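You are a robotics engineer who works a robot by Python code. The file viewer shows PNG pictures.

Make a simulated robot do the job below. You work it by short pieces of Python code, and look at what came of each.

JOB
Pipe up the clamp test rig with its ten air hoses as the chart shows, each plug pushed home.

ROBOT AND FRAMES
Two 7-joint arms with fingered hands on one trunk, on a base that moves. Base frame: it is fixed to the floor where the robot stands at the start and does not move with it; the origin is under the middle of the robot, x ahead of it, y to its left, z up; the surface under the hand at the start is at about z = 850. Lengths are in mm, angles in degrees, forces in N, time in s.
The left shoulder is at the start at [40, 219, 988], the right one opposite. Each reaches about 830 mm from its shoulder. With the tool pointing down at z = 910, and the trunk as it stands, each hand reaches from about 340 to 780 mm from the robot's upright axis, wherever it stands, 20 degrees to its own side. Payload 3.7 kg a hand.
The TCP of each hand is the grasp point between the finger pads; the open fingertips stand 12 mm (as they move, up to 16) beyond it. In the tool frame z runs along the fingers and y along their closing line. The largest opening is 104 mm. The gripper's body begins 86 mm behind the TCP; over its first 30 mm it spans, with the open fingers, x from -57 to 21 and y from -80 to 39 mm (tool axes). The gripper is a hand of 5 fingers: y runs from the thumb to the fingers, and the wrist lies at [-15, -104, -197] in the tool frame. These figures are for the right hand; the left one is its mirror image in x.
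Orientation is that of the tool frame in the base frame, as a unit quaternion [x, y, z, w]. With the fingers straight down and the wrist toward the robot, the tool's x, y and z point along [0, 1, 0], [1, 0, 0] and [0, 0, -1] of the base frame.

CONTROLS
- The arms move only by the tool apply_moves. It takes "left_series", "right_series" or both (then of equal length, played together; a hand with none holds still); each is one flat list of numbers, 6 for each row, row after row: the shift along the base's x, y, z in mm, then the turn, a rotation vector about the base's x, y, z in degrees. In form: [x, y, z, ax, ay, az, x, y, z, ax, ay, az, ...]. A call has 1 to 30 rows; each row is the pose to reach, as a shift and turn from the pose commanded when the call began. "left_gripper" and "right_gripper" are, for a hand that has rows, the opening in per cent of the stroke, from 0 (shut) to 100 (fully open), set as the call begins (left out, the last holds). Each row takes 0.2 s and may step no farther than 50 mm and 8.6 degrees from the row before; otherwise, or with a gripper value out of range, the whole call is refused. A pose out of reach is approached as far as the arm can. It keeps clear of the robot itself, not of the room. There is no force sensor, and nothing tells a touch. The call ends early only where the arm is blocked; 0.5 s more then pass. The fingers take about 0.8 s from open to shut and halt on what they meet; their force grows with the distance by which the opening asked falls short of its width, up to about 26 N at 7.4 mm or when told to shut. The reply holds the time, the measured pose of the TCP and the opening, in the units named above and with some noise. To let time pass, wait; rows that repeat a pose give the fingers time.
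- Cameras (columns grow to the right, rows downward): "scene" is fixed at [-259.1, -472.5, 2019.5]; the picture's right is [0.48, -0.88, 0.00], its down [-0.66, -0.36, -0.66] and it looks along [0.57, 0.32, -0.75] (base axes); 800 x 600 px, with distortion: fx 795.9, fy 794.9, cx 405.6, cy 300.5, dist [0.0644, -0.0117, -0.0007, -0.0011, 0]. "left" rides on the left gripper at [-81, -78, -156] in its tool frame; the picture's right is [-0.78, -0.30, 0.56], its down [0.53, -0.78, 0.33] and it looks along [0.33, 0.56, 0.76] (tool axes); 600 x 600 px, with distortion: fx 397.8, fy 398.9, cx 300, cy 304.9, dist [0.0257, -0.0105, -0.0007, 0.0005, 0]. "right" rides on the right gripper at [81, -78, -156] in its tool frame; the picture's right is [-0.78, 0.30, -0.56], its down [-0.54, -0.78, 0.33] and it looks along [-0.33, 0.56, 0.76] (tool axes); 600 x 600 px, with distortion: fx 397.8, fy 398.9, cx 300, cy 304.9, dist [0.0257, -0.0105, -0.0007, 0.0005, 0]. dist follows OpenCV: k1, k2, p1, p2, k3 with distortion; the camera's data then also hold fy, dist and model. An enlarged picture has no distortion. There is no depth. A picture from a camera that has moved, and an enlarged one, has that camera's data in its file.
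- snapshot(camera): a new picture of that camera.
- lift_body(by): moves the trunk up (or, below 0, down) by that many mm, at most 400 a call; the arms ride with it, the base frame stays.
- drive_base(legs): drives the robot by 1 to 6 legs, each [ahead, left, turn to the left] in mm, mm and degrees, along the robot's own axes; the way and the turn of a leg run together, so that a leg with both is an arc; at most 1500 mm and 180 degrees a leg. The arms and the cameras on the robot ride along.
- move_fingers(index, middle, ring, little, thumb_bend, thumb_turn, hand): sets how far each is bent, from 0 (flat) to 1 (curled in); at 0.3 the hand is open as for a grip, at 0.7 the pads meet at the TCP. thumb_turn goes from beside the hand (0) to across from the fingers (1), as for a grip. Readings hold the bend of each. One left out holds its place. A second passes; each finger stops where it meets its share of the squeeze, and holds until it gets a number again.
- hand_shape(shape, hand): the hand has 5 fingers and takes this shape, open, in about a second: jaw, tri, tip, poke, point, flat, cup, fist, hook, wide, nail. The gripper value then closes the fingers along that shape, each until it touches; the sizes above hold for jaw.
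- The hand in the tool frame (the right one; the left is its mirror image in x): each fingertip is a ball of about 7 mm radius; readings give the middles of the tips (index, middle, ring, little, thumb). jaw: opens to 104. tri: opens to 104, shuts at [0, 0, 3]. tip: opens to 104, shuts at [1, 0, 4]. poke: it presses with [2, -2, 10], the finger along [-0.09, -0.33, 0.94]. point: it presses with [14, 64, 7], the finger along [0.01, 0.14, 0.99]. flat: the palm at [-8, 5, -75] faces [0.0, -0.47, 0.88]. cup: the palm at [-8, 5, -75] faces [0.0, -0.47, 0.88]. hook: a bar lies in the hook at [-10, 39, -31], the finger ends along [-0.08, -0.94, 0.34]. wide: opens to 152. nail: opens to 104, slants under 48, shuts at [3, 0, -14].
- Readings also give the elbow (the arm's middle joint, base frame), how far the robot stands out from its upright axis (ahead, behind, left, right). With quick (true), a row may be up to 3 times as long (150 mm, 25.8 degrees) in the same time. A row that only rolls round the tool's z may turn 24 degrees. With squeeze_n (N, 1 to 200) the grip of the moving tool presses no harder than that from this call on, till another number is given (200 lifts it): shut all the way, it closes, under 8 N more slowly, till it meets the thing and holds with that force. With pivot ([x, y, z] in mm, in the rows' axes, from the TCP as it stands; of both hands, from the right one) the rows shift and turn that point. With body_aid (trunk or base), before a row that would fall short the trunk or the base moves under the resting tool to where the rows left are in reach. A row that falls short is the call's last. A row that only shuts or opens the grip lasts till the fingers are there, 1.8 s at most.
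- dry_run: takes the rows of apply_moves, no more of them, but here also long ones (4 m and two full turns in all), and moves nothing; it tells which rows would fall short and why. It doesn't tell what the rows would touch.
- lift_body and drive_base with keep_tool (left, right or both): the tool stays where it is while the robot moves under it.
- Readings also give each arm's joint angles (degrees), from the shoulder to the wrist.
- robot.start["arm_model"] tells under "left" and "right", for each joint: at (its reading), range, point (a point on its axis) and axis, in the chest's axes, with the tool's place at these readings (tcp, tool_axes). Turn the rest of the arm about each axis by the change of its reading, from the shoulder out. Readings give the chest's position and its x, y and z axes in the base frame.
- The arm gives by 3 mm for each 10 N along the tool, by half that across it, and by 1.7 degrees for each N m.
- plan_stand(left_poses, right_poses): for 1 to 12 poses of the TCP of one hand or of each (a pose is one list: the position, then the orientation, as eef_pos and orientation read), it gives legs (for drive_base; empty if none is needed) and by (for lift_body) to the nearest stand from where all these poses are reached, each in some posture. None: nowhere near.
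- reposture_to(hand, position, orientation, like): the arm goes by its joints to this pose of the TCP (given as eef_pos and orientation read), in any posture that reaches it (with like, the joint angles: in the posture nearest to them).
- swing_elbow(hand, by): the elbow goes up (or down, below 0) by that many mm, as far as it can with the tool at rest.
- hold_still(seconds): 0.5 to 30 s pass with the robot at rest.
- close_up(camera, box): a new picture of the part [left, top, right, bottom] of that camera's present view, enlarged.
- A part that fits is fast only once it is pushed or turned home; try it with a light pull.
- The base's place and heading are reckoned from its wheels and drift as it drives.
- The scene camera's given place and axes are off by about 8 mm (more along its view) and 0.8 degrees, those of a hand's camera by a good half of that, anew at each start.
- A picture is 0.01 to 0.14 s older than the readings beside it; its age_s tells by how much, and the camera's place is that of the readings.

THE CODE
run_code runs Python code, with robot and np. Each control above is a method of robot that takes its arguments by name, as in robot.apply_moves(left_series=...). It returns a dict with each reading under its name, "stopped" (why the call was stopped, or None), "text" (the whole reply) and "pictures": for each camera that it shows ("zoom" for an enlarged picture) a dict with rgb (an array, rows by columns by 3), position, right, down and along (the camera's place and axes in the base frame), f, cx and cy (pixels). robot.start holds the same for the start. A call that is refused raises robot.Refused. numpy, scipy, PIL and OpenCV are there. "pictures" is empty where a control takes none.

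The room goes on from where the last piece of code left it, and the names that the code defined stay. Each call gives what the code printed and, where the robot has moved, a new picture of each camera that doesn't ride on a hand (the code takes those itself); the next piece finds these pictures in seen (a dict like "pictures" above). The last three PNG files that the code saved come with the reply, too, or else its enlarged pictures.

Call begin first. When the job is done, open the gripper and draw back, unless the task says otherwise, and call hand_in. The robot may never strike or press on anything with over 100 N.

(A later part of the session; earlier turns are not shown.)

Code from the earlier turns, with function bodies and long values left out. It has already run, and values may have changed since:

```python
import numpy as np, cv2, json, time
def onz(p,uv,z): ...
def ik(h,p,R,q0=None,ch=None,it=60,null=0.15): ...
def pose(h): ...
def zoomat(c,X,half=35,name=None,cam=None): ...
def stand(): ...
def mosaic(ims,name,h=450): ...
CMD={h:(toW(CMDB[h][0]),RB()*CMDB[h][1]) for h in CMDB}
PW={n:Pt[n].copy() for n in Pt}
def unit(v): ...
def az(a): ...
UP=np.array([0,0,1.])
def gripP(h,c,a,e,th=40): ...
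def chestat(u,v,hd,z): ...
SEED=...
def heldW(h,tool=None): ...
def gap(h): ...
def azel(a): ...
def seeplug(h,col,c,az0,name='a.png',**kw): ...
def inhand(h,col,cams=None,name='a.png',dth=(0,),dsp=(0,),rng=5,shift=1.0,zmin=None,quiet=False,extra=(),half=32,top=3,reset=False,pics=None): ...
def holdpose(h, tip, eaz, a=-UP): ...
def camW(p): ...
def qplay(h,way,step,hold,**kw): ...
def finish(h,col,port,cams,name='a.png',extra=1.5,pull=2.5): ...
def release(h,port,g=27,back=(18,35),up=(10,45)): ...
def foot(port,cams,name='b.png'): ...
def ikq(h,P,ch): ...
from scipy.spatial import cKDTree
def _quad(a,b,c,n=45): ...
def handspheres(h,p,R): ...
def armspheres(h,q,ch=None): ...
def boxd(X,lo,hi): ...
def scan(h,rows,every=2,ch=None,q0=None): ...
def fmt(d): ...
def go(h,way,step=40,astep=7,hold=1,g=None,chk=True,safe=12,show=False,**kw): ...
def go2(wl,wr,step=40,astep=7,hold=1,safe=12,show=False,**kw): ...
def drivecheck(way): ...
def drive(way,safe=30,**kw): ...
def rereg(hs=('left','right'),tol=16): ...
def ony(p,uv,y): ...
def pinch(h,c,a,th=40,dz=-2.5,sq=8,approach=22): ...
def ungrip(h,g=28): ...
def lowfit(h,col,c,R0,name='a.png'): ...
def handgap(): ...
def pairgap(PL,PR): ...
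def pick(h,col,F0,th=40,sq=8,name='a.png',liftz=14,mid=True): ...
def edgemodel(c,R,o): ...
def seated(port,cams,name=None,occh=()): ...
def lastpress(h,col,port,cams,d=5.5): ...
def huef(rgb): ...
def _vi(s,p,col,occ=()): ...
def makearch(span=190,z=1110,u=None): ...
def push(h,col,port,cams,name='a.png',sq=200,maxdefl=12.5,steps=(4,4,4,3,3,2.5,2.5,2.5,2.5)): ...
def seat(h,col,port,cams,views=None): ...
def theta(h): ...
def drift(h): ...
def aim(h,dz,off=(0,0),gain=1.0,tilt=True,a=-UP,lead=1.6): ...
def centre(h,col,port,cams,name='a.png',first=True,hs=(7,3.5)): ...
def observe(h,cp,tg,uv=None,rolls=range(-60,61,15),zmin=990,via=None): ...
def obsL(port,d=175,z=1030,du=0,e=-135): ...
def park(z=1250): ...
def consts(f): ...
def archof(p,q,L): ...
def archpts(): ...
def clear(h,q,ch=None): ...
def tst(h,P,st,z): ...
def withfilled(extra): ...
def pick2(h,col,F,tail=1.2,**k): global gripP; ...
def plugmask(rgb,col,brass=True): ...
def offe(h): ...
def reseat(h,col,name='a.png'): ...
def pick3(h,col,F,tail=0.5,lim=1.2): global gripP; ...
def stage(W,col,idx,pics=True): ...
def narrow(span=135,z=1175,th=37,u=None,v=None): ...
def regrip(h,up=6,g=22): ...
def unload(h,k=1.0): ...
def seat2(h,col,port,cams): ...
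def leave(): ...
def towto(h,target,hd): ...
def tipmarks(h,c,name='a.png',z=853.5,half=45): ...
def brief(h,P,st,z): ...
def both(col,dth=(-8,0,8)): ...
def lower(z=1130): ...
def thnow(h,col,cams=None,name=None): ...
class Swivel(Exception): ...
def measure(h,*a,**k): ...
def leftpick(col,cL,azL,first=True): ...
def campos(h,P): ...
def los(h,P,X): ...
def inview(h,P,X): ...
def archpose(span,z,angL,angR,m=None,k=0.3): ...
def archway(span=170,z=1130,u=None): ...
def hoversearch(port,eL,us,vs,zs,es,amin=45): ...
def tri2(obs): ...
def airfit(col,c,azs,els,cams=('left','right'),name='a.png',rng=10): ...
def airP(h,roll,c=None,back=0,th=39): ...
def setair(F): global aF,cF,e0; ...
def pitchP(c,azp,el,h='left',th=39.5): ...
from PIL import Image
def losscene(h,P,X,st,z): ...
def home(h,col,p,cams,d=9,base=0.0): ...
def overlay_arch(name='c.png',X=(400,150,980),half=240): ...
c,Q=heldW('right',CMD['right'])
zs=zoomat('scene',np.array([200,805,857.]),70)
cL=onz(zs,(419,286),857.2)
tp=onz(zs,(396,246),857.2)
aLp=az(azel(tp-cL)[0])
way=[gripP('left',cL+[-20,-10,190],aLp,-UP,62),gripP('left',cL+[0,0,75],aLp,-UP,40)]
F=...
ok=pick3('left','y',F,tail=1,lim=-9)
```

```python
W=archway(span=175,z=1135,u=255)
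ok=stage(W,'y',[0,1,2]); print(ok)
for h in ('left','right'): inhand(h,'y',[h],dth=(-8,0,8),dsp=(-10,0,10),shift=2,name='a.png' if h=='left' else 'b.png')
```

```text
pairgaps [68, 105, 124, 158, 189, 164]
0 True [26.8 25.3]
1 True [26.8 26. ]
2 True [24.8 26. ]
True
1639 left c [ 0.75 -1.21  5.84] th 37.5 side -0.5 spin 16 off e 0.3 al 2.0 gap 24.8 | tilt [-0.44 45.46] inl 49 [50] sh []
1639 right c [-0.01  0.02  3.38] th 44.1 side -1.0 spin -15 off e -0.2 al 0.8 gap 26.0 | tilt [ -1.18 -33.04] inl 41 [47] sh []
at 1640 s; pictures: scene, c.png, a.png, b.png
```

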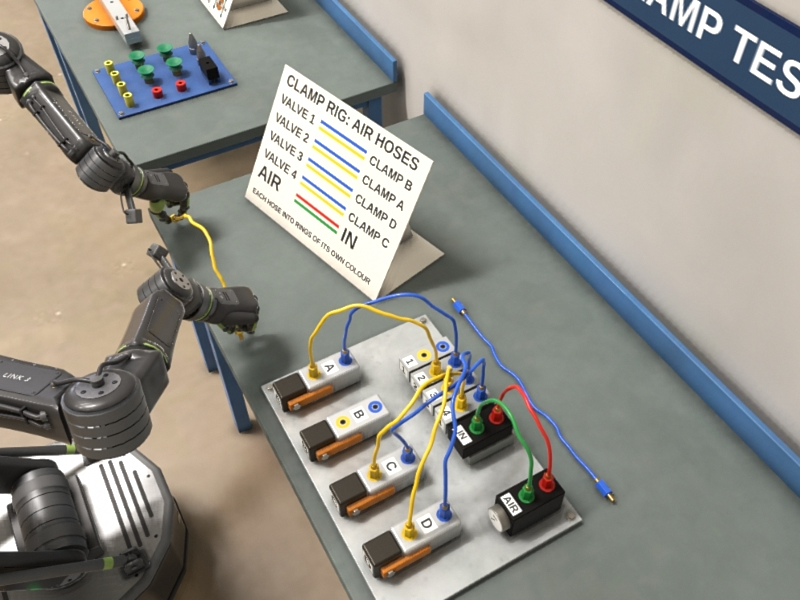

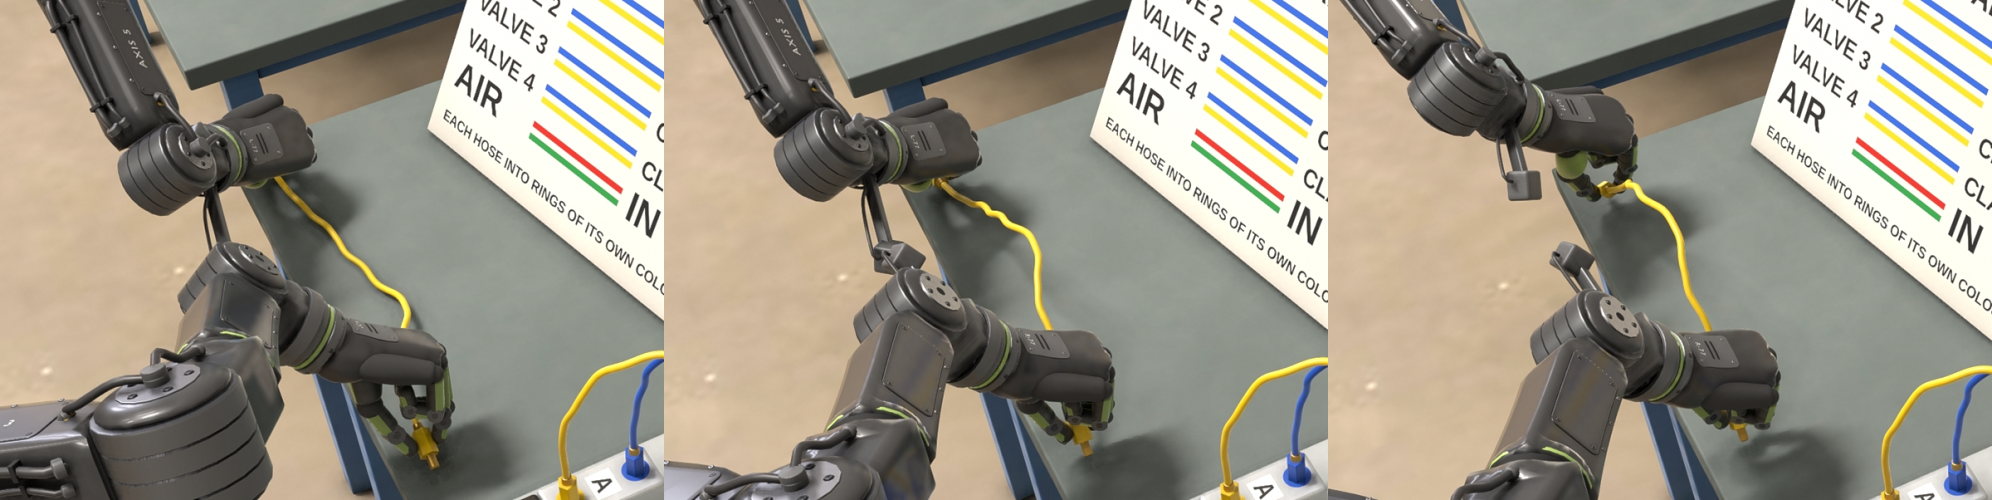

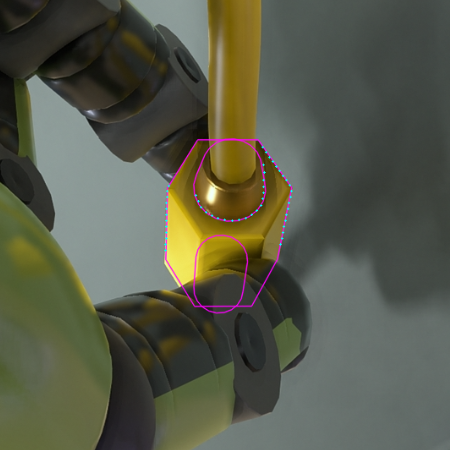

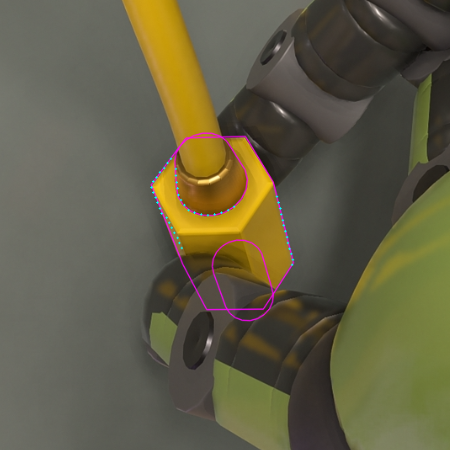

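```python
ok=stage(W,'y',[3,4,5],pics=False); print(ok)
if ok: both('y')
for st in ((-145,208,-15),(-180,220,-15),(-180,250,-5),(-180,180,-25)):
  for e in (-100,-110,-120,-130):
    print(st,e,[brief('left',gripP('left',PW['1y']+[0,0,15],-UP,az(e),th),st,1130) for th in (30,44)])
for e in (0,15,30,45,60,75):
    print('By',e,[brief('right',gripP('right',PW['By']+[0,0,15],-UP,az(e),th),(-200,220,-15),1130) for th in (32,46)])
```

```text
3 True [24.8 25.3]
4 True [24.8 25.3]
5 True [24.8 26. ]
True
1646 left c [-1.22  0.75  2.88] th 37.8 side -1.7 spin 12 off e 0.0 al -1.6 gap 24.8 | tilt [-1.53 -1.39] inl 93 [48, 59] sh [-1.98 -0.36]
1646 right c [-0.32  0.38  2.4 ] th 42.7 side -2.3 spin -13 off e -1.8 al 0.4 gap 26.0 | tilt [-2.59 -3.84] inl 104 [48, 62] sh [ 1.42 -1.97]
(-145, 208, -15) -100 ['l e0 m49 a9 c130 r11 p25 t108 w375', 'l e0 m50 a19 c112 r10 p27 t89 w374']
(-145, 208, -15) -110 ['l e0 m55 a9 c129 r11 p22 t108 w368', 'l e0 m58 a31 c104 r10 p23 t89 w365']
(-145, 208, -15) -120 ['l e0 m60 a14 c118 r11 p19 t108 w358', 'l e0 m61 a28 c76 r10 p20 t89 w354']
(-145, 208, -15) -130 ['l e0 m54 a19 c96 r11 p16 t108 w351', 'l e0 m49 a23 c50 r10 p17 t89 w346']
(-180, 220, -15) -100 ['l e0 m60 a9 c130 r11 p25 t108 w375', 'l e0 m60 a19 c112 r10 p27 t89 w374']
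(-180, 220, -15) -110 ['l e0 m61 a9 c129 r11 p22 t108 w368', 'l e0 m62 a31 c104 r10 p23 t89 w365']
(-180, 220, -15) -120 ['l e0 m58 a14 c118 r11 p19 t108 w358', 'l e0 m56 a28 c76 r10 p20 t89 w354']
(-180, 220, -15) -130 ['l e0 m51 a19 c96 r11 p16 t108 w351', 'l e0 m46 a23 c50 r10 p17 t89 w346']
(-180, 250, -5) -100 ['l e0 m42 a9 c130 r11 p25 t108 w375', 'l e0 m45 a19 c112 r10 p27 t89 w374']
(-180, 250, -5) -110 ['l e0 m40 a9 c129 r11 p22 t108 w368', 'l e0 m41 a31 c104 r10 p23 t89 w365']
(-180, 250, -5) -120 ['l e0 m36 a14 c118 r11 p19 t108 w358', 'l e0 m34 a28 c76 r10 p20 t89 w354']
(-180, 250, -5) -130 ['l e0 m30 a19 c96 r11 p16 t108 w351', 'l e2 m8 a24 c52 r10 p17 t89 w347']
(-180, 180, -25) -100 ['l e0 m47 a9 c130 r11 p25 t108 w375', 'l e0 m49 a19 c112 r10 p27 t89 w374']
(-180, 180, -25) -110 ['l e0 m54 a9 c129 r11 p22 t108 w368', 'l e0 m58 a31 c104 r10 p23 t89 w365']
(-180, 180, -25) -120 ['l e0 m61 a14 c118 r11 p19 t108 w358', 'l e0 m60 a28 c76 r10 p20 t89 w354']
(-180, 180, -25) -130 ['l e0 m54 a19 c96 r11 p16 t108 w351', 'l e0 m48 a23 c50 r10 p17 t89 w346']
By 0 ['r e0 m13 a42 c297 r11 p57 t93 w606', 'r e0 m11 a60 c298 r7 p58 t74 w607']
By 15 ['r e0 m20 a53 c301 r11 p56 t93 w602', 'r e0 m19 a54 c302 r8 p54 t74 w603']
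By 30 ['r e0 m29 a43 c306 r11 p45 t93 w597', 'r e0 m22 a42 c306 r10 p39 t74 w598']
By 45 ['r e0 m27 a33 c310 r11 p32 t93 w592', 'r e0 m8 a30 c311 r10 p26 t74 w593']
By 60 ['r e0 m22 a18 c310 r11 p20 t93 w580', 'r e0 m7 a14 c311 r10 p7 t74 w554']
By 75 ['r e0 m27 a15 c305 r11 p19 t93 w558', 'r e0 m21 a9 c306 r10 p4 t74 w546']
at 1647 s; pictures: scene, a.png, b.png
```

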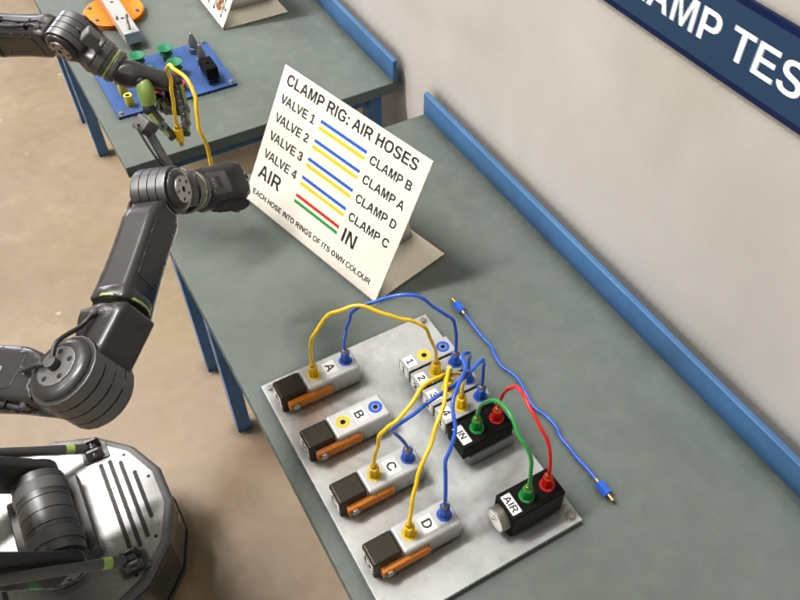

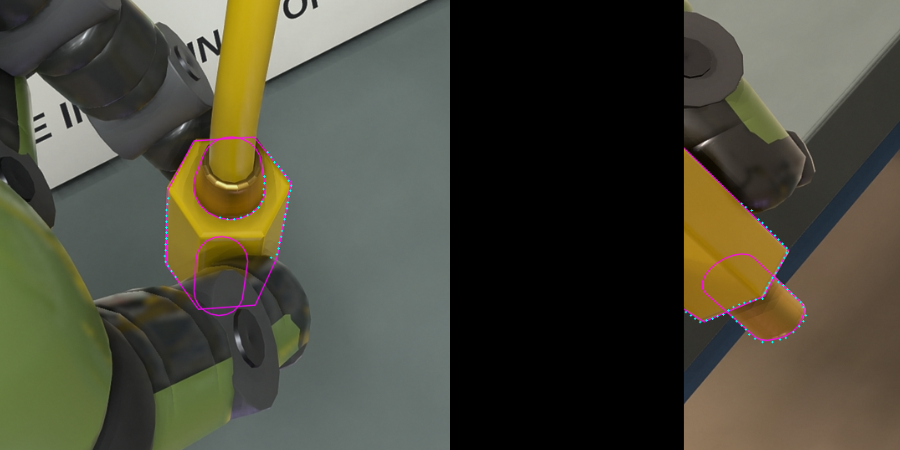

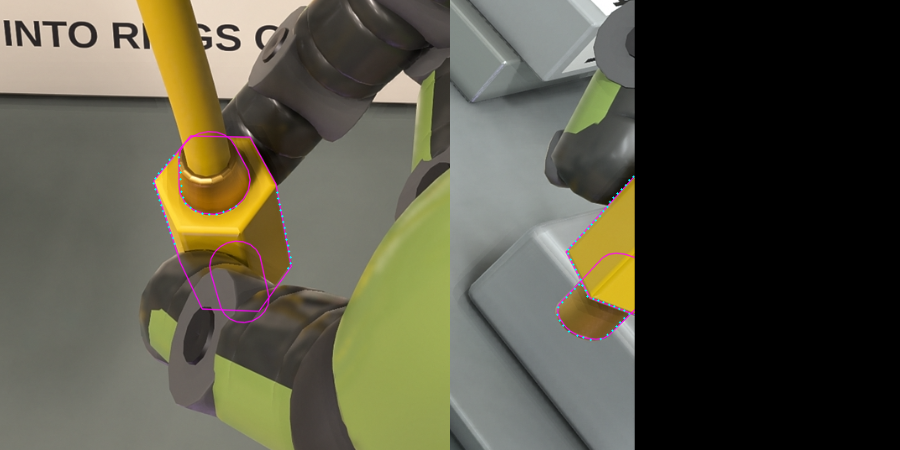

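```python
ok=go2([gripP('left',[255,680,1185],-UP,az(-90),46)],[gripP('right',[255,505,1185],-UP,az(90),38)],step=20,show=True); print(ok)
print(drivecheck([(-250,300,-8),(-190,220,-15)]))
drive([(-250,300,-8),(-190,220,-15)]); print(gap('left'),gap('right'))
rereg(); both('y'); print(np.round(heldW('left',CMD['left'])[0]),np.round(heldW('right',CMD['right'])[0]))
```

```text
left chart 229 rig 482 top 314 wall 595 plugs 479 arch 454
right chart 287 rig 303 top 317 wall 595 plugs 287 arch 223
True
{'chart': np.float64(243.94273658076196), 'rig': np.float64(274.7579576292884), 'top': np.float64(289.61733746481616), 'wall': np.float64(500.9551293978576), 'plugs': np.float64(245.45649508793093), 'arch': 92.70862341544695}
drive chart 244 rig 275 top 290 wall 501 plugs 245 arch 93
stand [-183.16  222.4   -15.42]
24.76226968595569 26.282503685912424
reg [['By', 'Bb'], ['By', 'Bb', '1y']] [0.64 0.23 0.78] res 1.29
1653 left c [ 0.69 -1.05  4.28] th 38.1 side -2.1 spin 12 off e -0.6 al 0.8 gap 24.8 | tilt [-4.15 -7.04] inl 96 [48, 57] sh [-0.43  1.62]
1653 right c [ 0.42 -0.14  4.66] th 42.5 side -1.4 spin -11 off e 0.8 al 1.1 gap 26.3 | tilt [-2.85 -3.79] inl 131 [35, 107] sh [ 0.4  -1.65]
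[ 336.  176. 1183.] [ 294.    9. 1182.]
at 1654 s; pictures: scene, a.png, b.png
```

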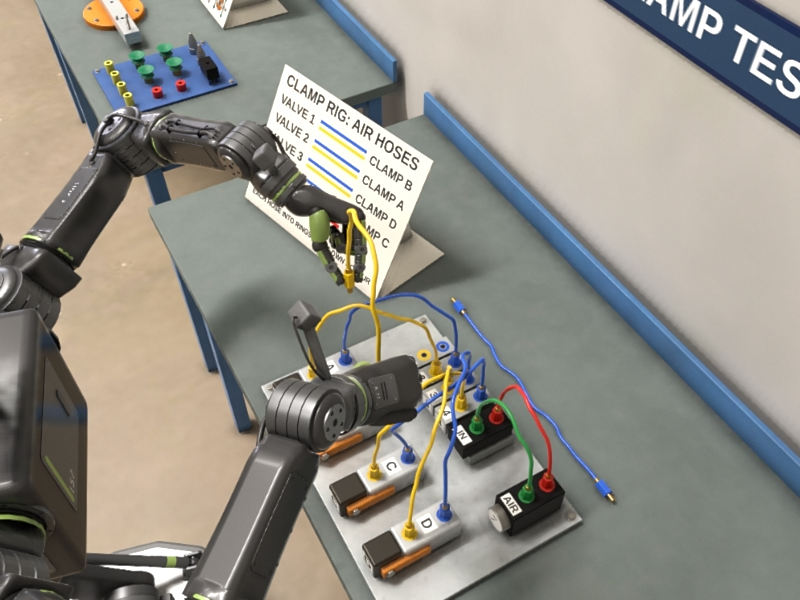

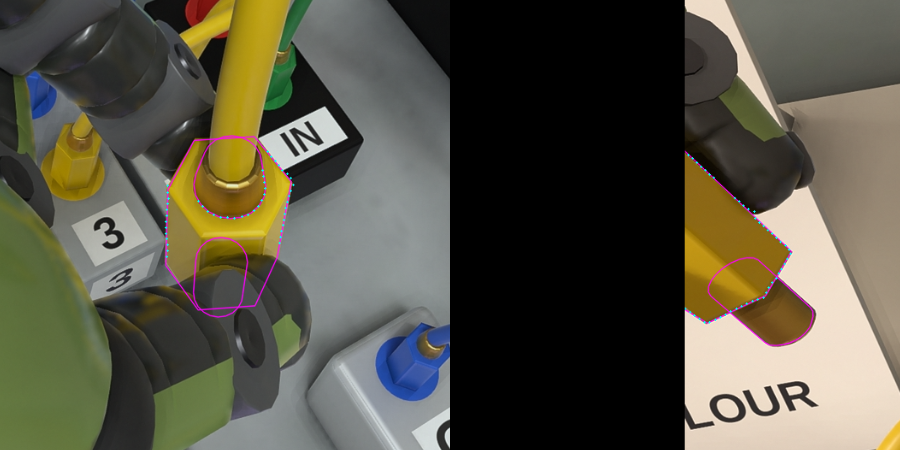

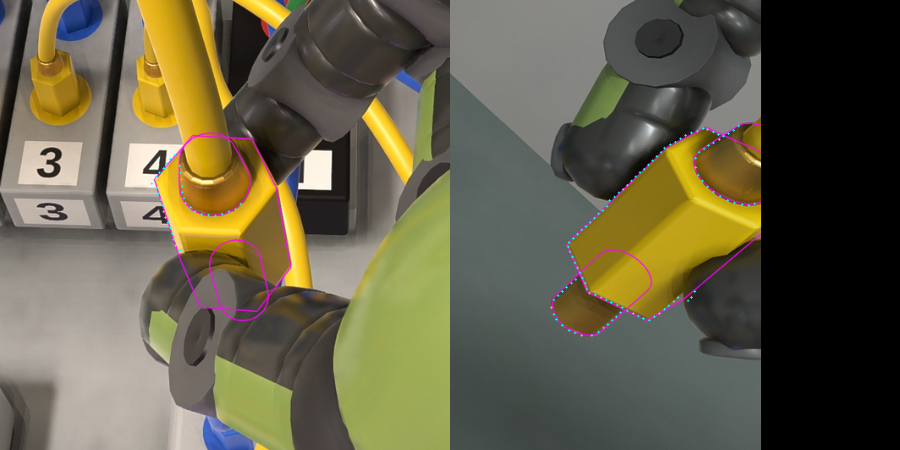

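```python
p='1y'; eL=-114
WL=[gripP('left',[430,215,1180],-UP,az(-110),42),holdpose('left',[485,228,1120],eL),holdpose('left',[487,225,1020],eL),holdpose('left',[480,208,968],eL),holdpose('left',PW[p]+[2,5,35],eL)]
WR=[gripP('right',[305,80,1180],-UP,az(55),39),gripP('right',[315,130,1160],-UP,az(36),39),gripP('right',[318,138,1100],-UP,az(32),38),gripP('right',[312,138,1070],-UP,az(32),38),gripP('right',[305,136,1055],-UP,az(32),38)]
for a,b in zip(WL,WR): print(round(pairgap(a,b)),brief('left',a,stand(),1120),'|',brief('right',b,stand(),1120))
ok=go2(WL[:3],WR[:3],step=22,astep=5,show=True); print(ok,gap('left'),gap('right'))
if ok:
    rereg(); inhand('left','y',['left','scene'],dth=(-8,0,8),dsp=(-10,0,10),shift=2,name='a.png'); inhand('right','y',['right'],dth=(-8,0,8),dsp=(-10,0,10),shift=2,name='b.png')
    mosaic([zoomat(k,PW[p]+[0,0,80],130)['rgb'] for k in ('left','right','scene')],'c.png',480)
```

```text
167 l e0 m42 a87 c199 r260 p239 t235 w403 | r e0 m37 a95 c441 r273 p245 t345 w553
176 l e0 m41 a75 c149 r228 p210 t227 w344 | r e0 m32 a100 c390 r252 p230 t325 w568
170 l e0 m50 a59 c108 r128 p120 t169 w342 | r e0 m32 a63 c356 r192 p176 t267 w566
165 l e0 m56 a53 c106 r75 p69 t142 w349 | r e0 m32 a55 c347 r162 p148 t237 w572
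147 l e0 m60 a32 c123 r56 p40 t134 w360 | r e0 m32 a50 c346 r147 p135 t222 w579
left chart 108 rig 128 top 199 wall 342 plugs 120 arch 51
right chart 356 rig 192 top 267 wall 518 plugs 176 arch 63
True 25.326863208853954 25.60390595202224
reg [['Bb', '1y'], ['By', 'Bb', '1y']] [0.01 0.25 0.24] res 0.57
1658 left c [-0.48  0.44  2.82] th 36.1 side -3.3 spin 11 off e -1.3 al -1.3 gap 25.3 | tilt [-1.89 -1.48] inl 119 [63, 72] sh [-0.74 -1.33]
1658 right c [1.21 1.38 2.41] th 43.0 side -1.7 spin -10 off e -1.1 al -0.8 gap 25.6 | tilt [-5.29 -1.68] inl 43 [47] sh []
at 1658 s; pictures: scene, a.png, b.png, c.png
```

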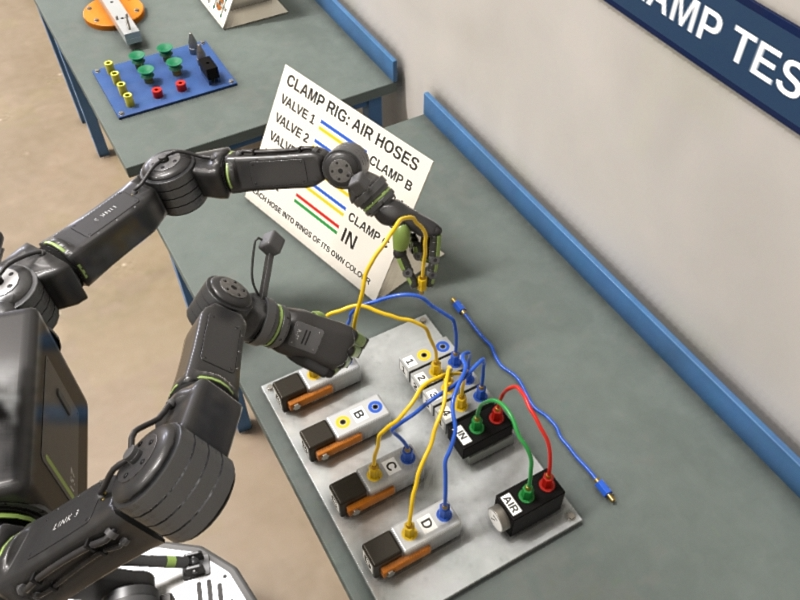

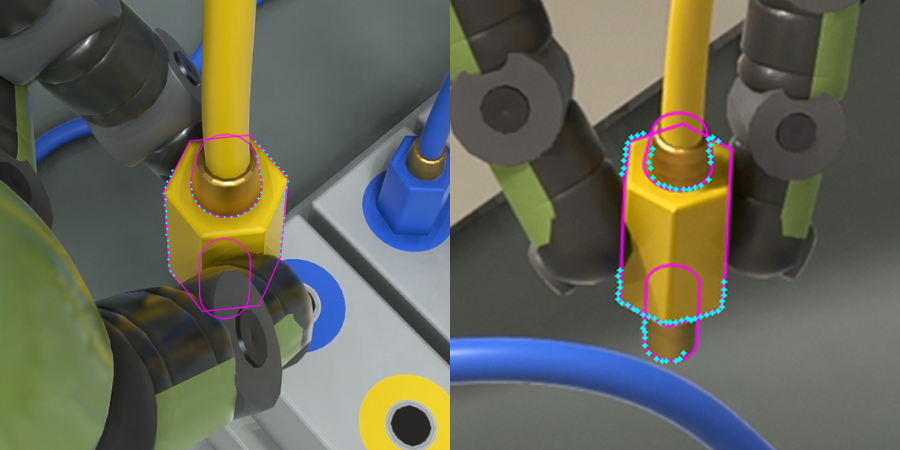

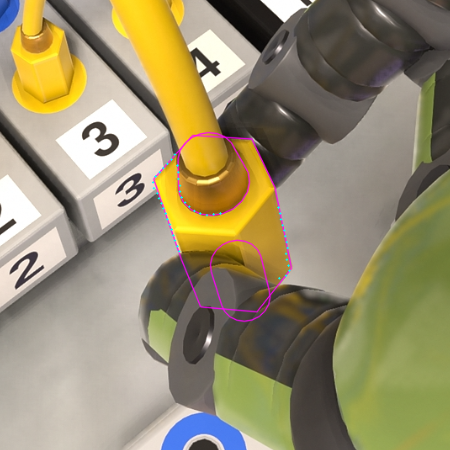

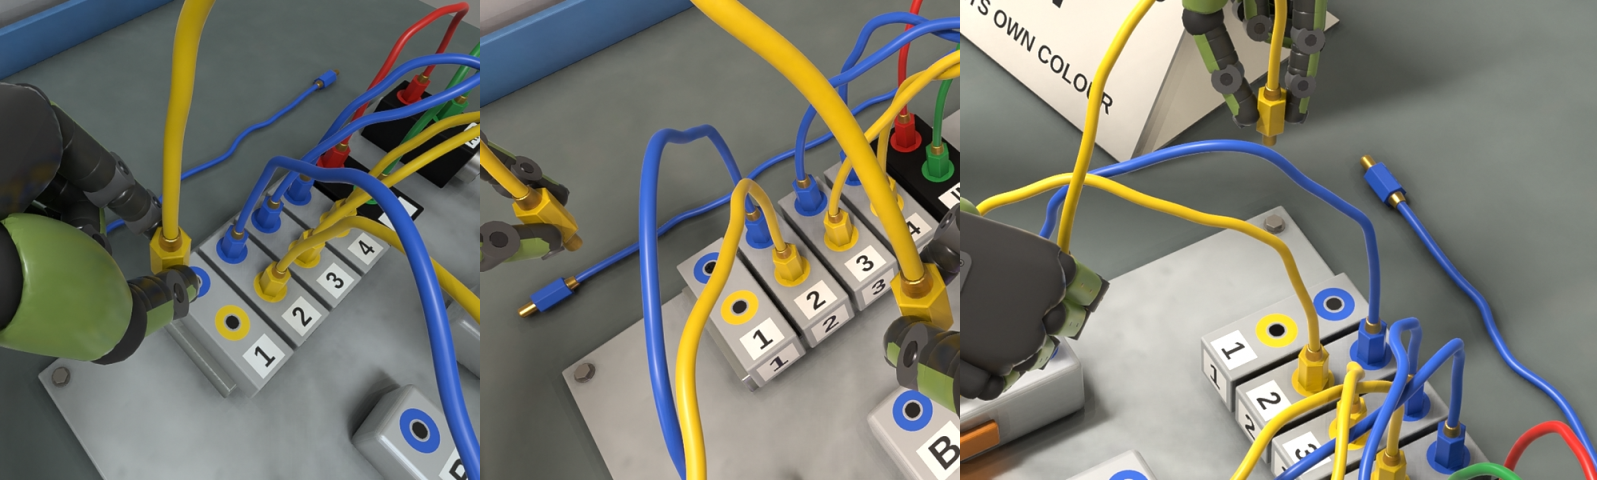

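```python
cams=['left','scene','right']
WL=[holdpose('left',[480,208,968],eL),holdpose('left',PW[p]+[2,5,35],eL)]
WR=[gripP('right',[315,140,1075],-UP,az(32),36),gripP('right',[310,138,1055],-UP,az(32),35)]
ok=go2(WL,WR,step=14,astep=5,show=True); print(ok,gap('left'),gap('right'))
M=measure('left','y',p,cams,dth=(-8,-4,0,4,8),dsp=(-10,0,10),top=3,rng=6)
mosaic([zoomat(k,PW[p]+[0,0,80],130)['rgb'] for k in ('left','right','scene')],'c.png',480)
```

```text
left chart 108 rig 53 top 145 wall 344 plugs 40 arch 33
right chart 341 rig 147 top 226 wall 567 plugs 138 arch 50
True 24.565015774470815 25.60390595202224
1660 l 1y tip [ 1.86  4.95 32.18] tilt [ 0.9 -2.9] | c [0.05 0.05 4.46] th 33.8 side -1.3 spin 12 gap 24.6 inl 103 [42, 51, 39] sh [-0.3 -0.   0.1  0.1] rg [(563, 20), (254, 85), (408, 90)] defl [-0.   1.6 -1.2]
at 1660 s; pictures: scene, a.png, c.png
```

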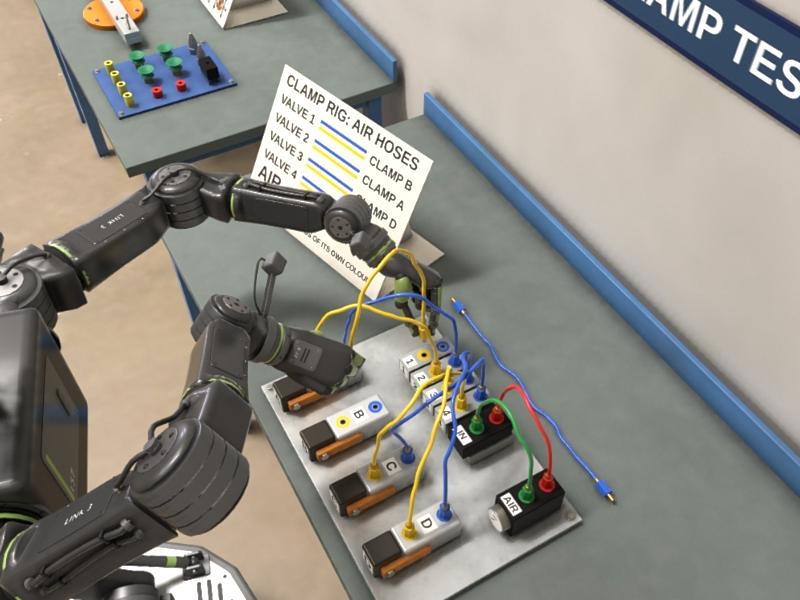

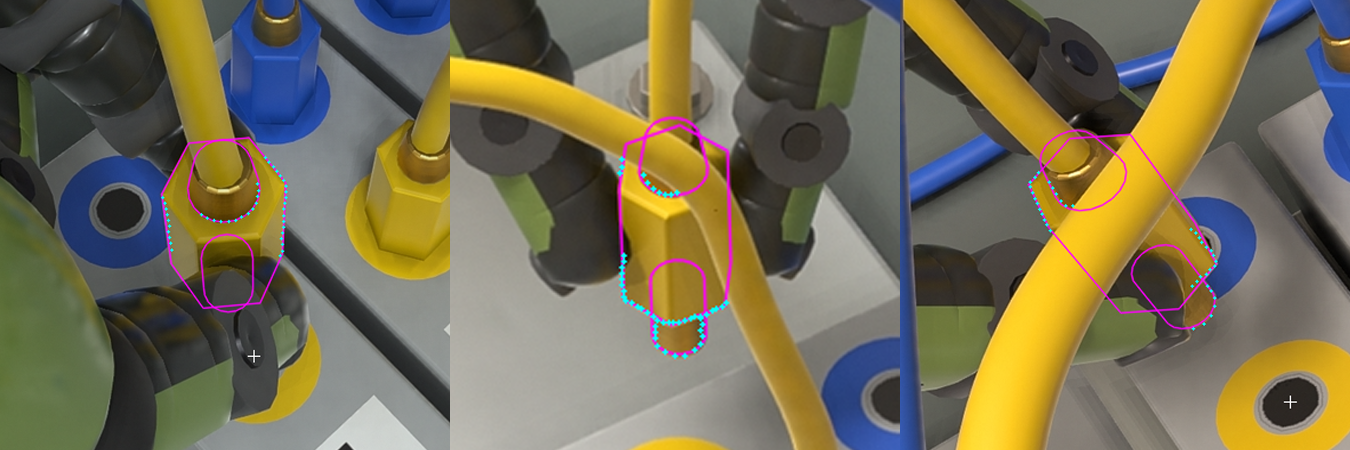

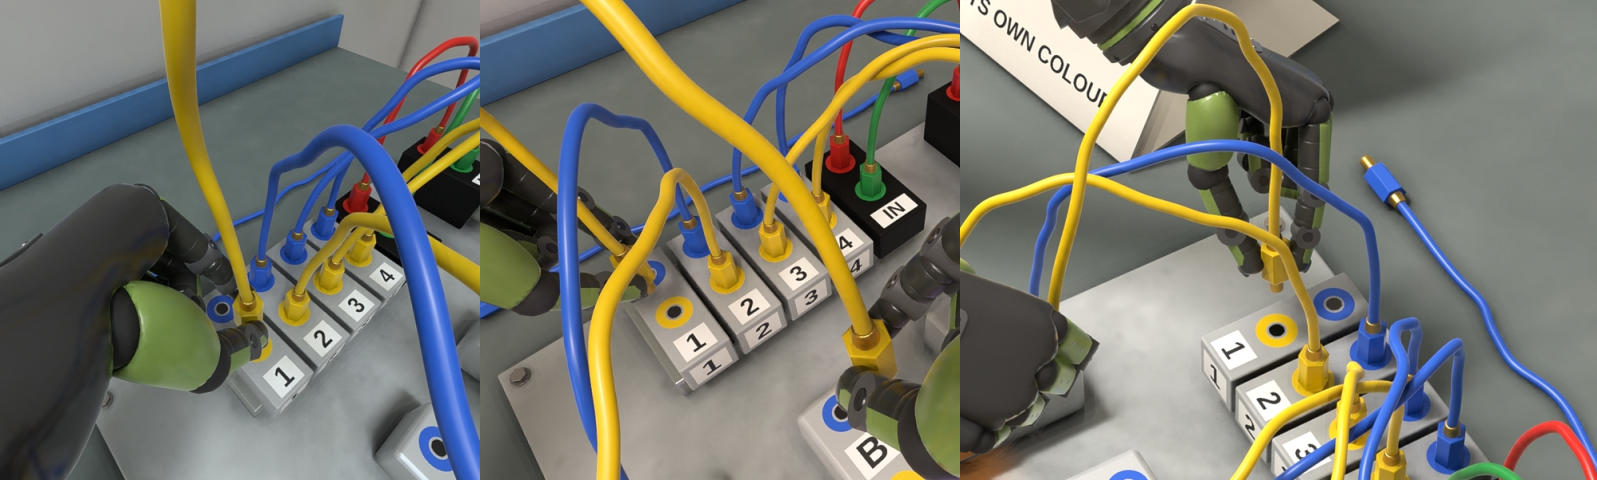

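```python
go('right',[gripP('right',[295,135,1025],-UP,az(32),36)],step=14)
r=centre('left','y',p,cams,first=False,hs=(12,5,3.0)); print(r,offe('left'))
```

```text
1662 l 1y tip [ 0.92 -2.48 12.72] tilt [-0.8 -0.7] | c [-0.45 -0.25  4.58] th 32.7 side -2.1 spin 11 gap 24.1 inl 141 [45, 62, 50] sh [-0.4  0.1  0.2  0.2] rg [(412, 2), (235, 53), (403, 73)] defl [ 1.7 -0.2 -0.6]
1663 l 1y tip [ 0.36 -0.58  7.01] tilt [-0.7 -0.7] | c [-0.47 -0.24  4.51] th 32.1 side -1.9 spin 10 gap 24.1 inl 129 [42, 57, 51] sh [-0.1 -0.1  0.   0.1] rg [(397, 0), (231, 43), (403, 57)] defl [ 2.4 -0.5  1.4]
1664 l 1y tip [-0.4   0.57  2.78] tilt [0.1 0.1] | c [-0.31 -0.12  4.83] th 31.4 side -1.9 spin 11 gap 24.1 inl 102 [35, 52, 45] sh [-0.1 -0.2 -0.1  0. ] rg [(346, 2), (227, 32), (367, 35)] defl [1.8 0.  1.5]
True (0.7274738145307695, 0.8778008329873801)
at 1664 s; pictures: scene, a.png
```

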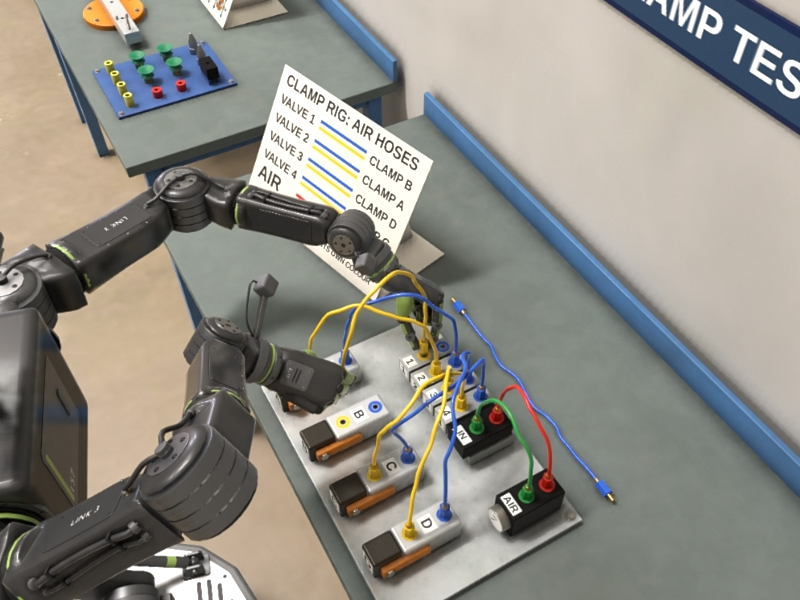

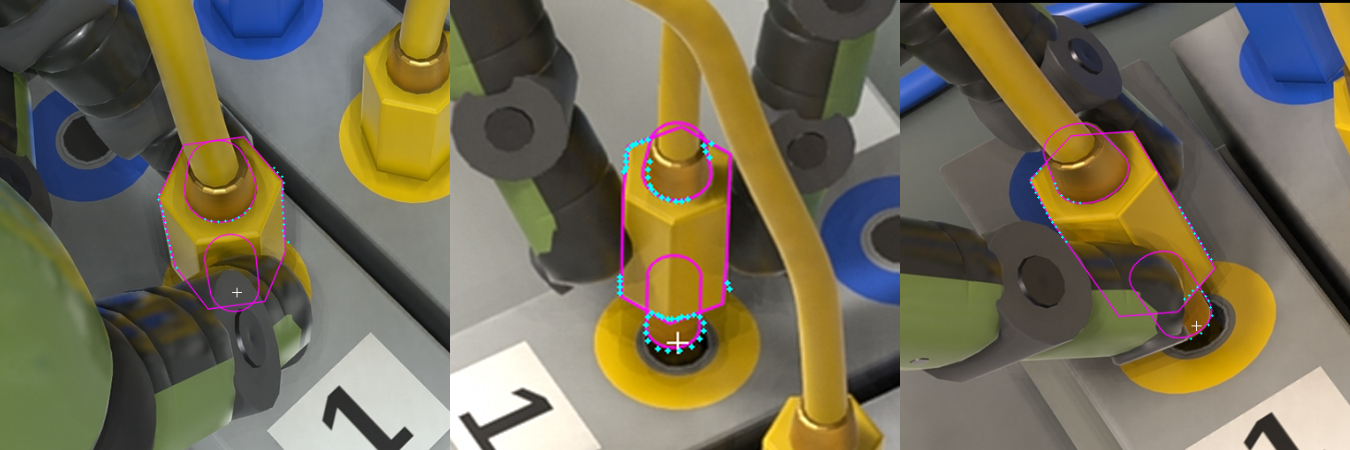

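```python
r=seat2('left','y',p,cams); print(r,gap('left'),gap('right'))
```

```text
1666 l 1y tip [-0.41 -0.34 -2.69] tilt [-0.5 -1. ] | c [-0.83  0.1   4.03] th 30.2 side -2.2 spin 11 gap 24.1 inl 103 [33, 44, 43] sh [-0.3  0.   0.3  0.1] rg [(408, 1), (221, 19), (346, 24)] defl [ 1.3 -0.   2.4]
entered True
1668 l 1y tip [-0.14  0.07 -4.99] tilt [-2.   2.3] | c [-1.17  1.08  3.55] th 32.6 side -5.1 spin 8 gap 23.7 inl 60 [22, 34, 25] sh [-0.2 -0.2  0.1  0.1] rg [(389, 0), (214, 13), (348, 19)] defl [ 1.6 -0.5  3.4]
1669 l 1y tip [-0.2  -0.02 -6.48] tilt [-2.   0.3] | c [-1.33  1.53  3.43] th 30.9 side -4.5 spin 7 gap 23.7 inl 78 [23, 34, 36] sh [-0.  -0.1 -0.  -0.1] rg [(399, 0), (215, 14), (362, 22)] defl [ 2.5 -0.   5.7]
1670 l 1y tip [-0.02  0.12 -7.82] tilt [0.2 1.5] | c [-1.47  1.64  3.21] th 32.9 side -3.4 spin 5 gap 23.7 inl 67 [19, 25, 29] sh [-0.2  0.   0.  -0.1] rg [(387, 1), (207, 6), (356, 14)] defl [ 2.9 -0.3  8.1]
1671 l 1y tip [ 0.01  0.16 -8.74] tilt [0.4 1.5] | c [-1.45  1.87  3.22] th 33.1 side -3.4 spin 3 gap 22.5 inl 54 [18, 20, 26] sh [-0.3  0.2 -0.1 -0.3] rg [(381, 2), (211, 9), (328, 17)] defl [ 3.1 -0.4 10.2]
1672 l 1y tip [  0.     0.13 -12.47] tilt [0.1 0.8] | c [-1.38  1.97  3.02] th 32.3 side -3.3 spin 4 gap 22.5 inl 51 [15, 23, 22] sh [-0.3  0.   0.2  0.2] rg [(371, 5), (224, 9), (344, 15)] defl [ 3.4 -0.5  9.3]
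pushed True
1673 l 1y tip [  0.02   0.06 -12.59] tilt [0.2 0.4] | c [-1.31  1.92  2.93] th 32.1 side -3.2 spin 5 gap 22.5 inl 53 [15, 23, 22] sh [-0.3 -0.   0.2  0.1] rg [(366, 5), (227, 12), (338, 15)] defl [ 3.4 -0.5 10.2]
1674 l 1y tip [  0.12  -0.05 -12.37] tilt [ 0.7 -0.3] | c [-0.37  1.86  3.53] th 31.3 side -1.7 spin 5 gap 22.4 inl 58 [20, 23, 28] sh [-0.3 -0.1  0.1  0.1] rg [(403, 8), (211, 10), (343, 15)] defl [ 1.5 -0.3  0.1]
   depth pressed -12.59 pulled -12.37
holds True
1676 l 1y tip [  0.04  -0.11 -12.58] tilt [ 0.3 -0.4] | c [-0.74  1.8   2.99] th 31.3 side -2.5 spin 8 gap 22.5 inl 57 [17, 23, 27] sh [-0.2 -0.1  0.1  0. ] rg [(395, 6), (219, 8), (364, 15)] defl [3.1 0.2 7.7]
True 22.49088704342272 24.481829996958968
at 1677 s; pictures: scene, a.png, b.png
```

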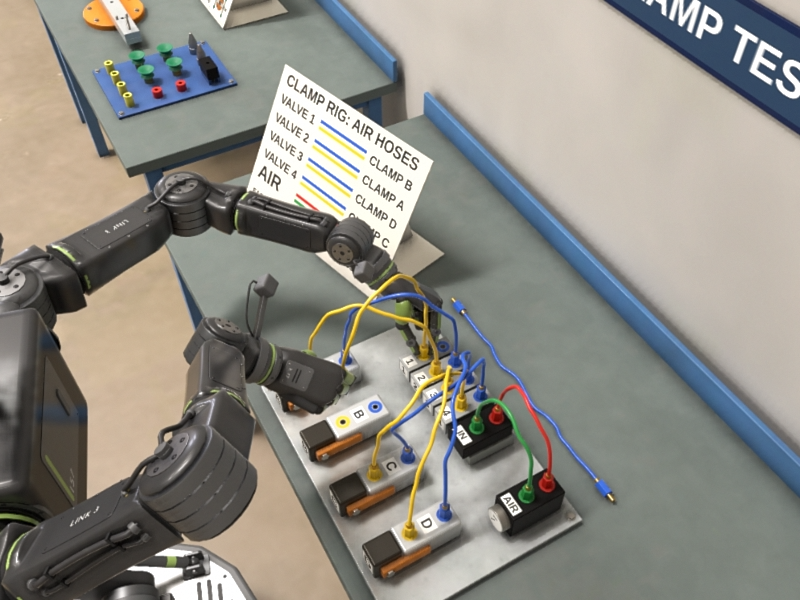

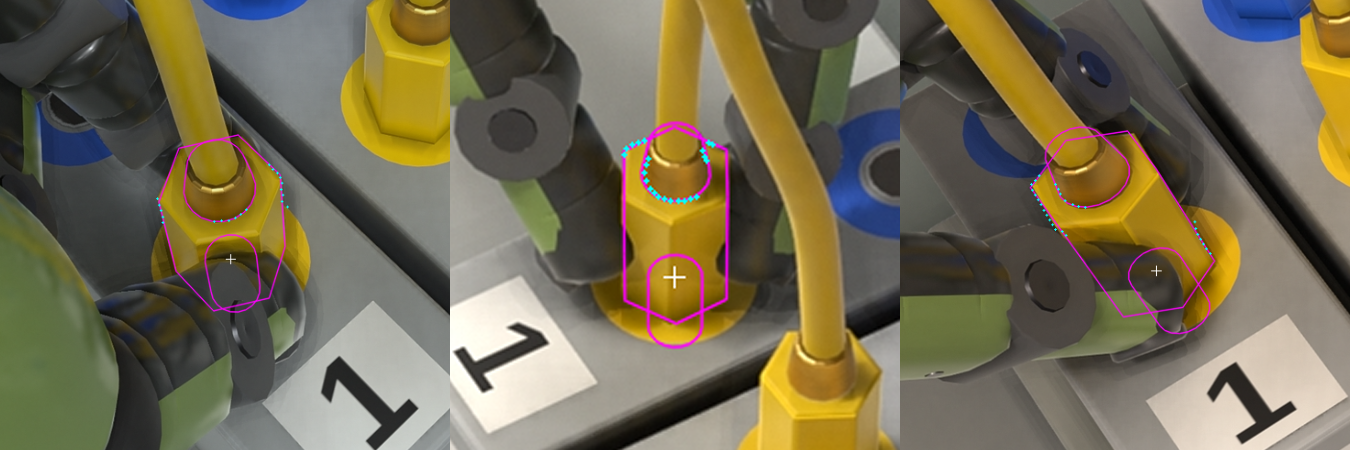

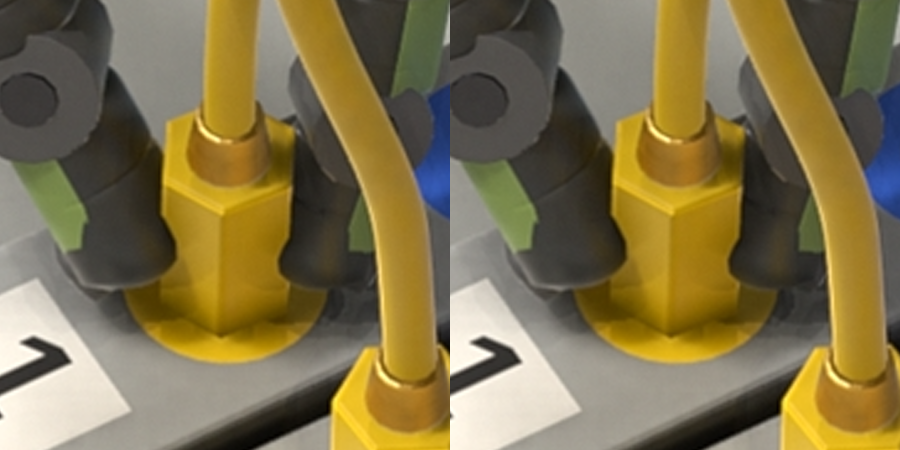

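```python
release('left',p,g=24,back=(18,40),up=(10,50))
_=seated(p,['left','right','scene'],'a.png',occh=['left','right'])
def obssearch(port,eR,st,z,us,vs,zs,es,ths=(30,45),amin=40,thR=42):
    X=PW[port]+[0,0,8]; PR=gripP('right',PW[port]+[0,0,30],-UP,az(eR),thR); ch=chestat(*st,z); qr=ik('right',*PR,q0=SEED['right'][0],ch=ch)[0]; Xr,rr=armspheres('right',qr,ch); tree=cKDTree(archpts()); res=[]; orr=campos('right',PR)
    for u in us:
      for v in vs:
        for z_ in zs:
          for e in es:
           for th in ths:
            P=gripP('left',np.array([u,v,z_],float),-UP,az(e),th); uv=inview('left',P,X)
            if not(370<uv[0]<560 and 60<uv[1]<560): continue
            Xs,r=handspheres('left',*P); a_=(tree.query(Xs)[0]-r).min()-3
            pg=(np.linalg.norm(Xr[:,None]-Xs[None],axis=2)-rr[:,None]-r[None]).min()
            if a_<amin or pg<50: continue
            o=campos('left',P); d=unit(X-o); ang=np.degrees(np.arccos(d@unit(X-orr)))
            t=np.clip((Xr-o)@d,0,np.linalg.norm(X-o)-30); occ=(np.linalg.norm(Xr-(o+t[:,None]*d),axis=1)-rr).min()
            res.append((round(min(los('left',P,X),30)),round(occ),round(ang),u,v,z_,e,th,round(a_),round(pg),tuple(np.round(uv).astype(int).tolist()),round(np.linalg.norm(o-X))))
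    res.sort(key=lambda t:-(min(t[0],22)+min(t[1],12)*1.5+0.3*t[2]-0.02*t[11])); out=[]
    for t in res:
        P=gripP('left',np.array(t[3:6],float),-UP,az(t[6]),t[7]); q,e_,m=ik('left',*P,q0=SEED['left'][0],ch=ch); d=clear('left',q,ch)
        if e_<1 and m>8 and d['chart']>45 and d['arch']>35: out.append(t+(round(m),round(d['chart'])))
        if len(out)>=8: break
    return out
for eR in (15,30,45):
    print(eR)
    for t in obssearch('By',eR,stand(),1120,range(330,600,35),range(170,360,30),(990,1030,1080,1130),(-100,-120,-140,-160)): print('  ',t)
```

```text
1y gap under body -0.34 mm tilt [ 0.7 -0.3] score 0.80 ['left', 'right', 'scene']
15
   (23, 10, 46, 365, 350, 990, -160, 45, 83, 193, (377, 229), 410, 13, 56)
   (22, 10, 46, 400, 350, 990, -140, 45, 105, 220, (488, 281), 413, 27, 64)
   (25, 9, 44, 400, 350, 990, -160, 30, 98, 212, (444, 192), 402, 19, 77)
   (19, 10, 45, 400, 320, 990, -140, 45, 82, 198, (485, 303), 390, 29, 74)
   (24, 9, 43, 400, 350, 1030, -140, 45, 105, 220, (467, 307), 438, 24, 83)
   (20, 9, 45, 365, 320, 990, -160, 45, 55, 169, (379, 250), 388, 16, 63)
   (22, 8, 42, 400, 320, 990, -160, 30, 74, 191, (449, 215), 380, 21, 84)
   (23, 8, 43, 365, 350, 990, -140, 45, 89, 199, (451, 267), 405, 31, 93)
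30
   (22, 14, 53, 400, 350, 990, -140, 45, 105, 226, (488, 281), 413, 27, 64)
   (23, 14, 52, 365, 350, 990, -160, 45, 83, 202, (377, 229), 410, 13, 56)
   (25, 13, 50, 400, 350, 990, -160, 30, 98, 219, (444, 192), 402, 19, 77)
   (22, 13, 48, 400, 320, 990, -160, 30, 74, 196, (449, 215), 380, 21, 84)
   (23, 12, 48, 365, 320, 990, -140, 45, 61, 183, (447, 288), 383, 33, 101)
   (23, 12, 49, 365, 350, 990, -140, 45, 89, 207, (451, 267), 405, 31, 93)
   (24, 12, 47, 400, 320, 990, -120, 45, 85, 205, (549, 374), 377, 50, 77)
   (22, 13, 48, 400, 320, 1030, -140, 45, 80, 216, (463, 328), 417, 27, 93)
45
   (22, 19, 59, 400, 350, 990, -140, 45, 105, 230, (488, 281), 413, 27, 64)
   (23, 18, 58, 365, 350, 990, -160, 45, 83, 206, (377, 229), 410, 13, 56)
   (25, 17, 56, 400, 350, 990, -160, 30, 98, 223, (444, 192), 402, 19, 77)
   (23, 17, 56, 365, 350, 990, -140, 45, 89, 212, (451, 267), 405, 31, 93)
   (24, 16, 54, 400, 320, 990, -120, 45, 85, 210, (549, 374), 377, 50, 77)
   (22, 17, 54, 400, 320, 990, -160, 30, 74, 200, (449, 215), 380, 21, 84)
   (23, 16, 54, 365, 320, 990, -140, 45, 61, 187, (447, 288), 383, 33, 101)
   (24, 16, 52, 400, 290, 990, -120, 45, 59, 186, (536, 398), 356, 53, 87)
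at 1681 s; pictures: scene, a.png
```

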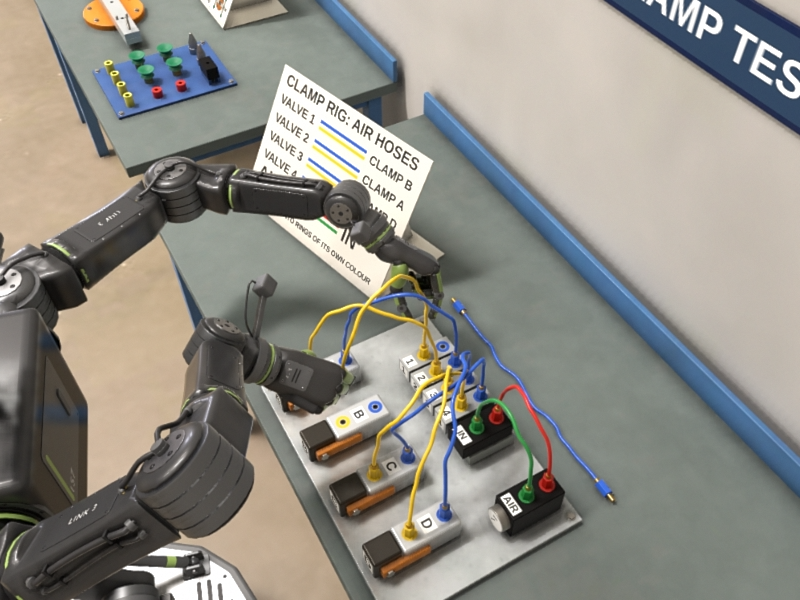

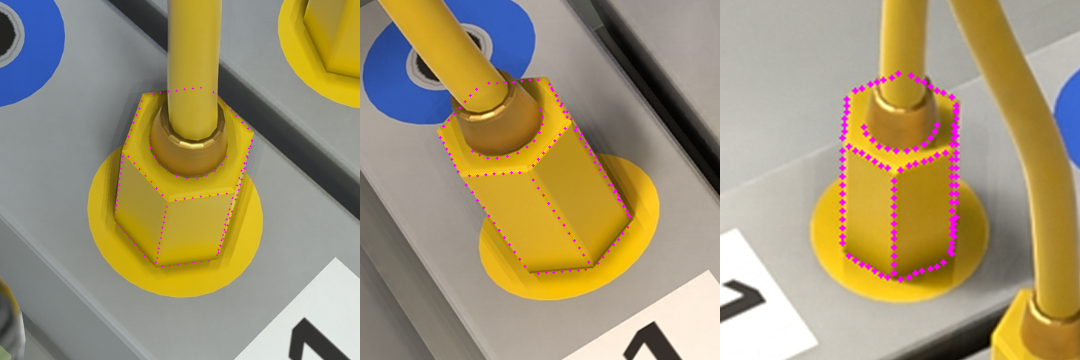

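```python
p='By'; cams=['right','left']
c0=pose('left')[0]
ok=go('left',[(c0+[0,35,20],None),gripP('left',[440,300,1000],-UP,az(-125),42),gripP('left',[400,325,990],-UP,az(-137),45)],show=True); print(ok)
for e in (35,40,45): print(e,[brief('right',gripP('right',PW[p]+[0,0,15],-UP,az(e),th),stand(),1120) for th in (38,46)])
rereg()
inhand('right','y',['right','left'],dth=(-8,0,8),dsp=(-10,0,10),shift=2,name='b.png')
```

```text
left chart 61 rig 72 top 147 wall 352 plugs 57 arch 78
True
35 ['r e0 m26 a38 c308 r11 p39 t85 w596', 'r e0 m19 a38 c308 r10 p34 t74 w596']
40 ['r e0 m25 a35 c309 r11 p35 t85 w594', 'r e0 m14 a34 c310 r10 p31 t74 w595']
45 ['r e0 m21 a32 c311 r11 p28 t85 w593', 'r e0 m9 a30 c311 r10 p26 t74 w592']
reg [['By', 'Bb', '1b'], ['Bb']] [-0.09  1.45 -0.33] res 1.41
1683 right c [-0.2   0.79  4.92] th 45.1 side -2.8 spin -9 off e 0.7 al 1.5 gap 25.9 | tilt [-9.07 -2.72] inl 97 [41, 63] sh [-0.69 -2.44]
at 1683 s; pictures: scene, b.png
```

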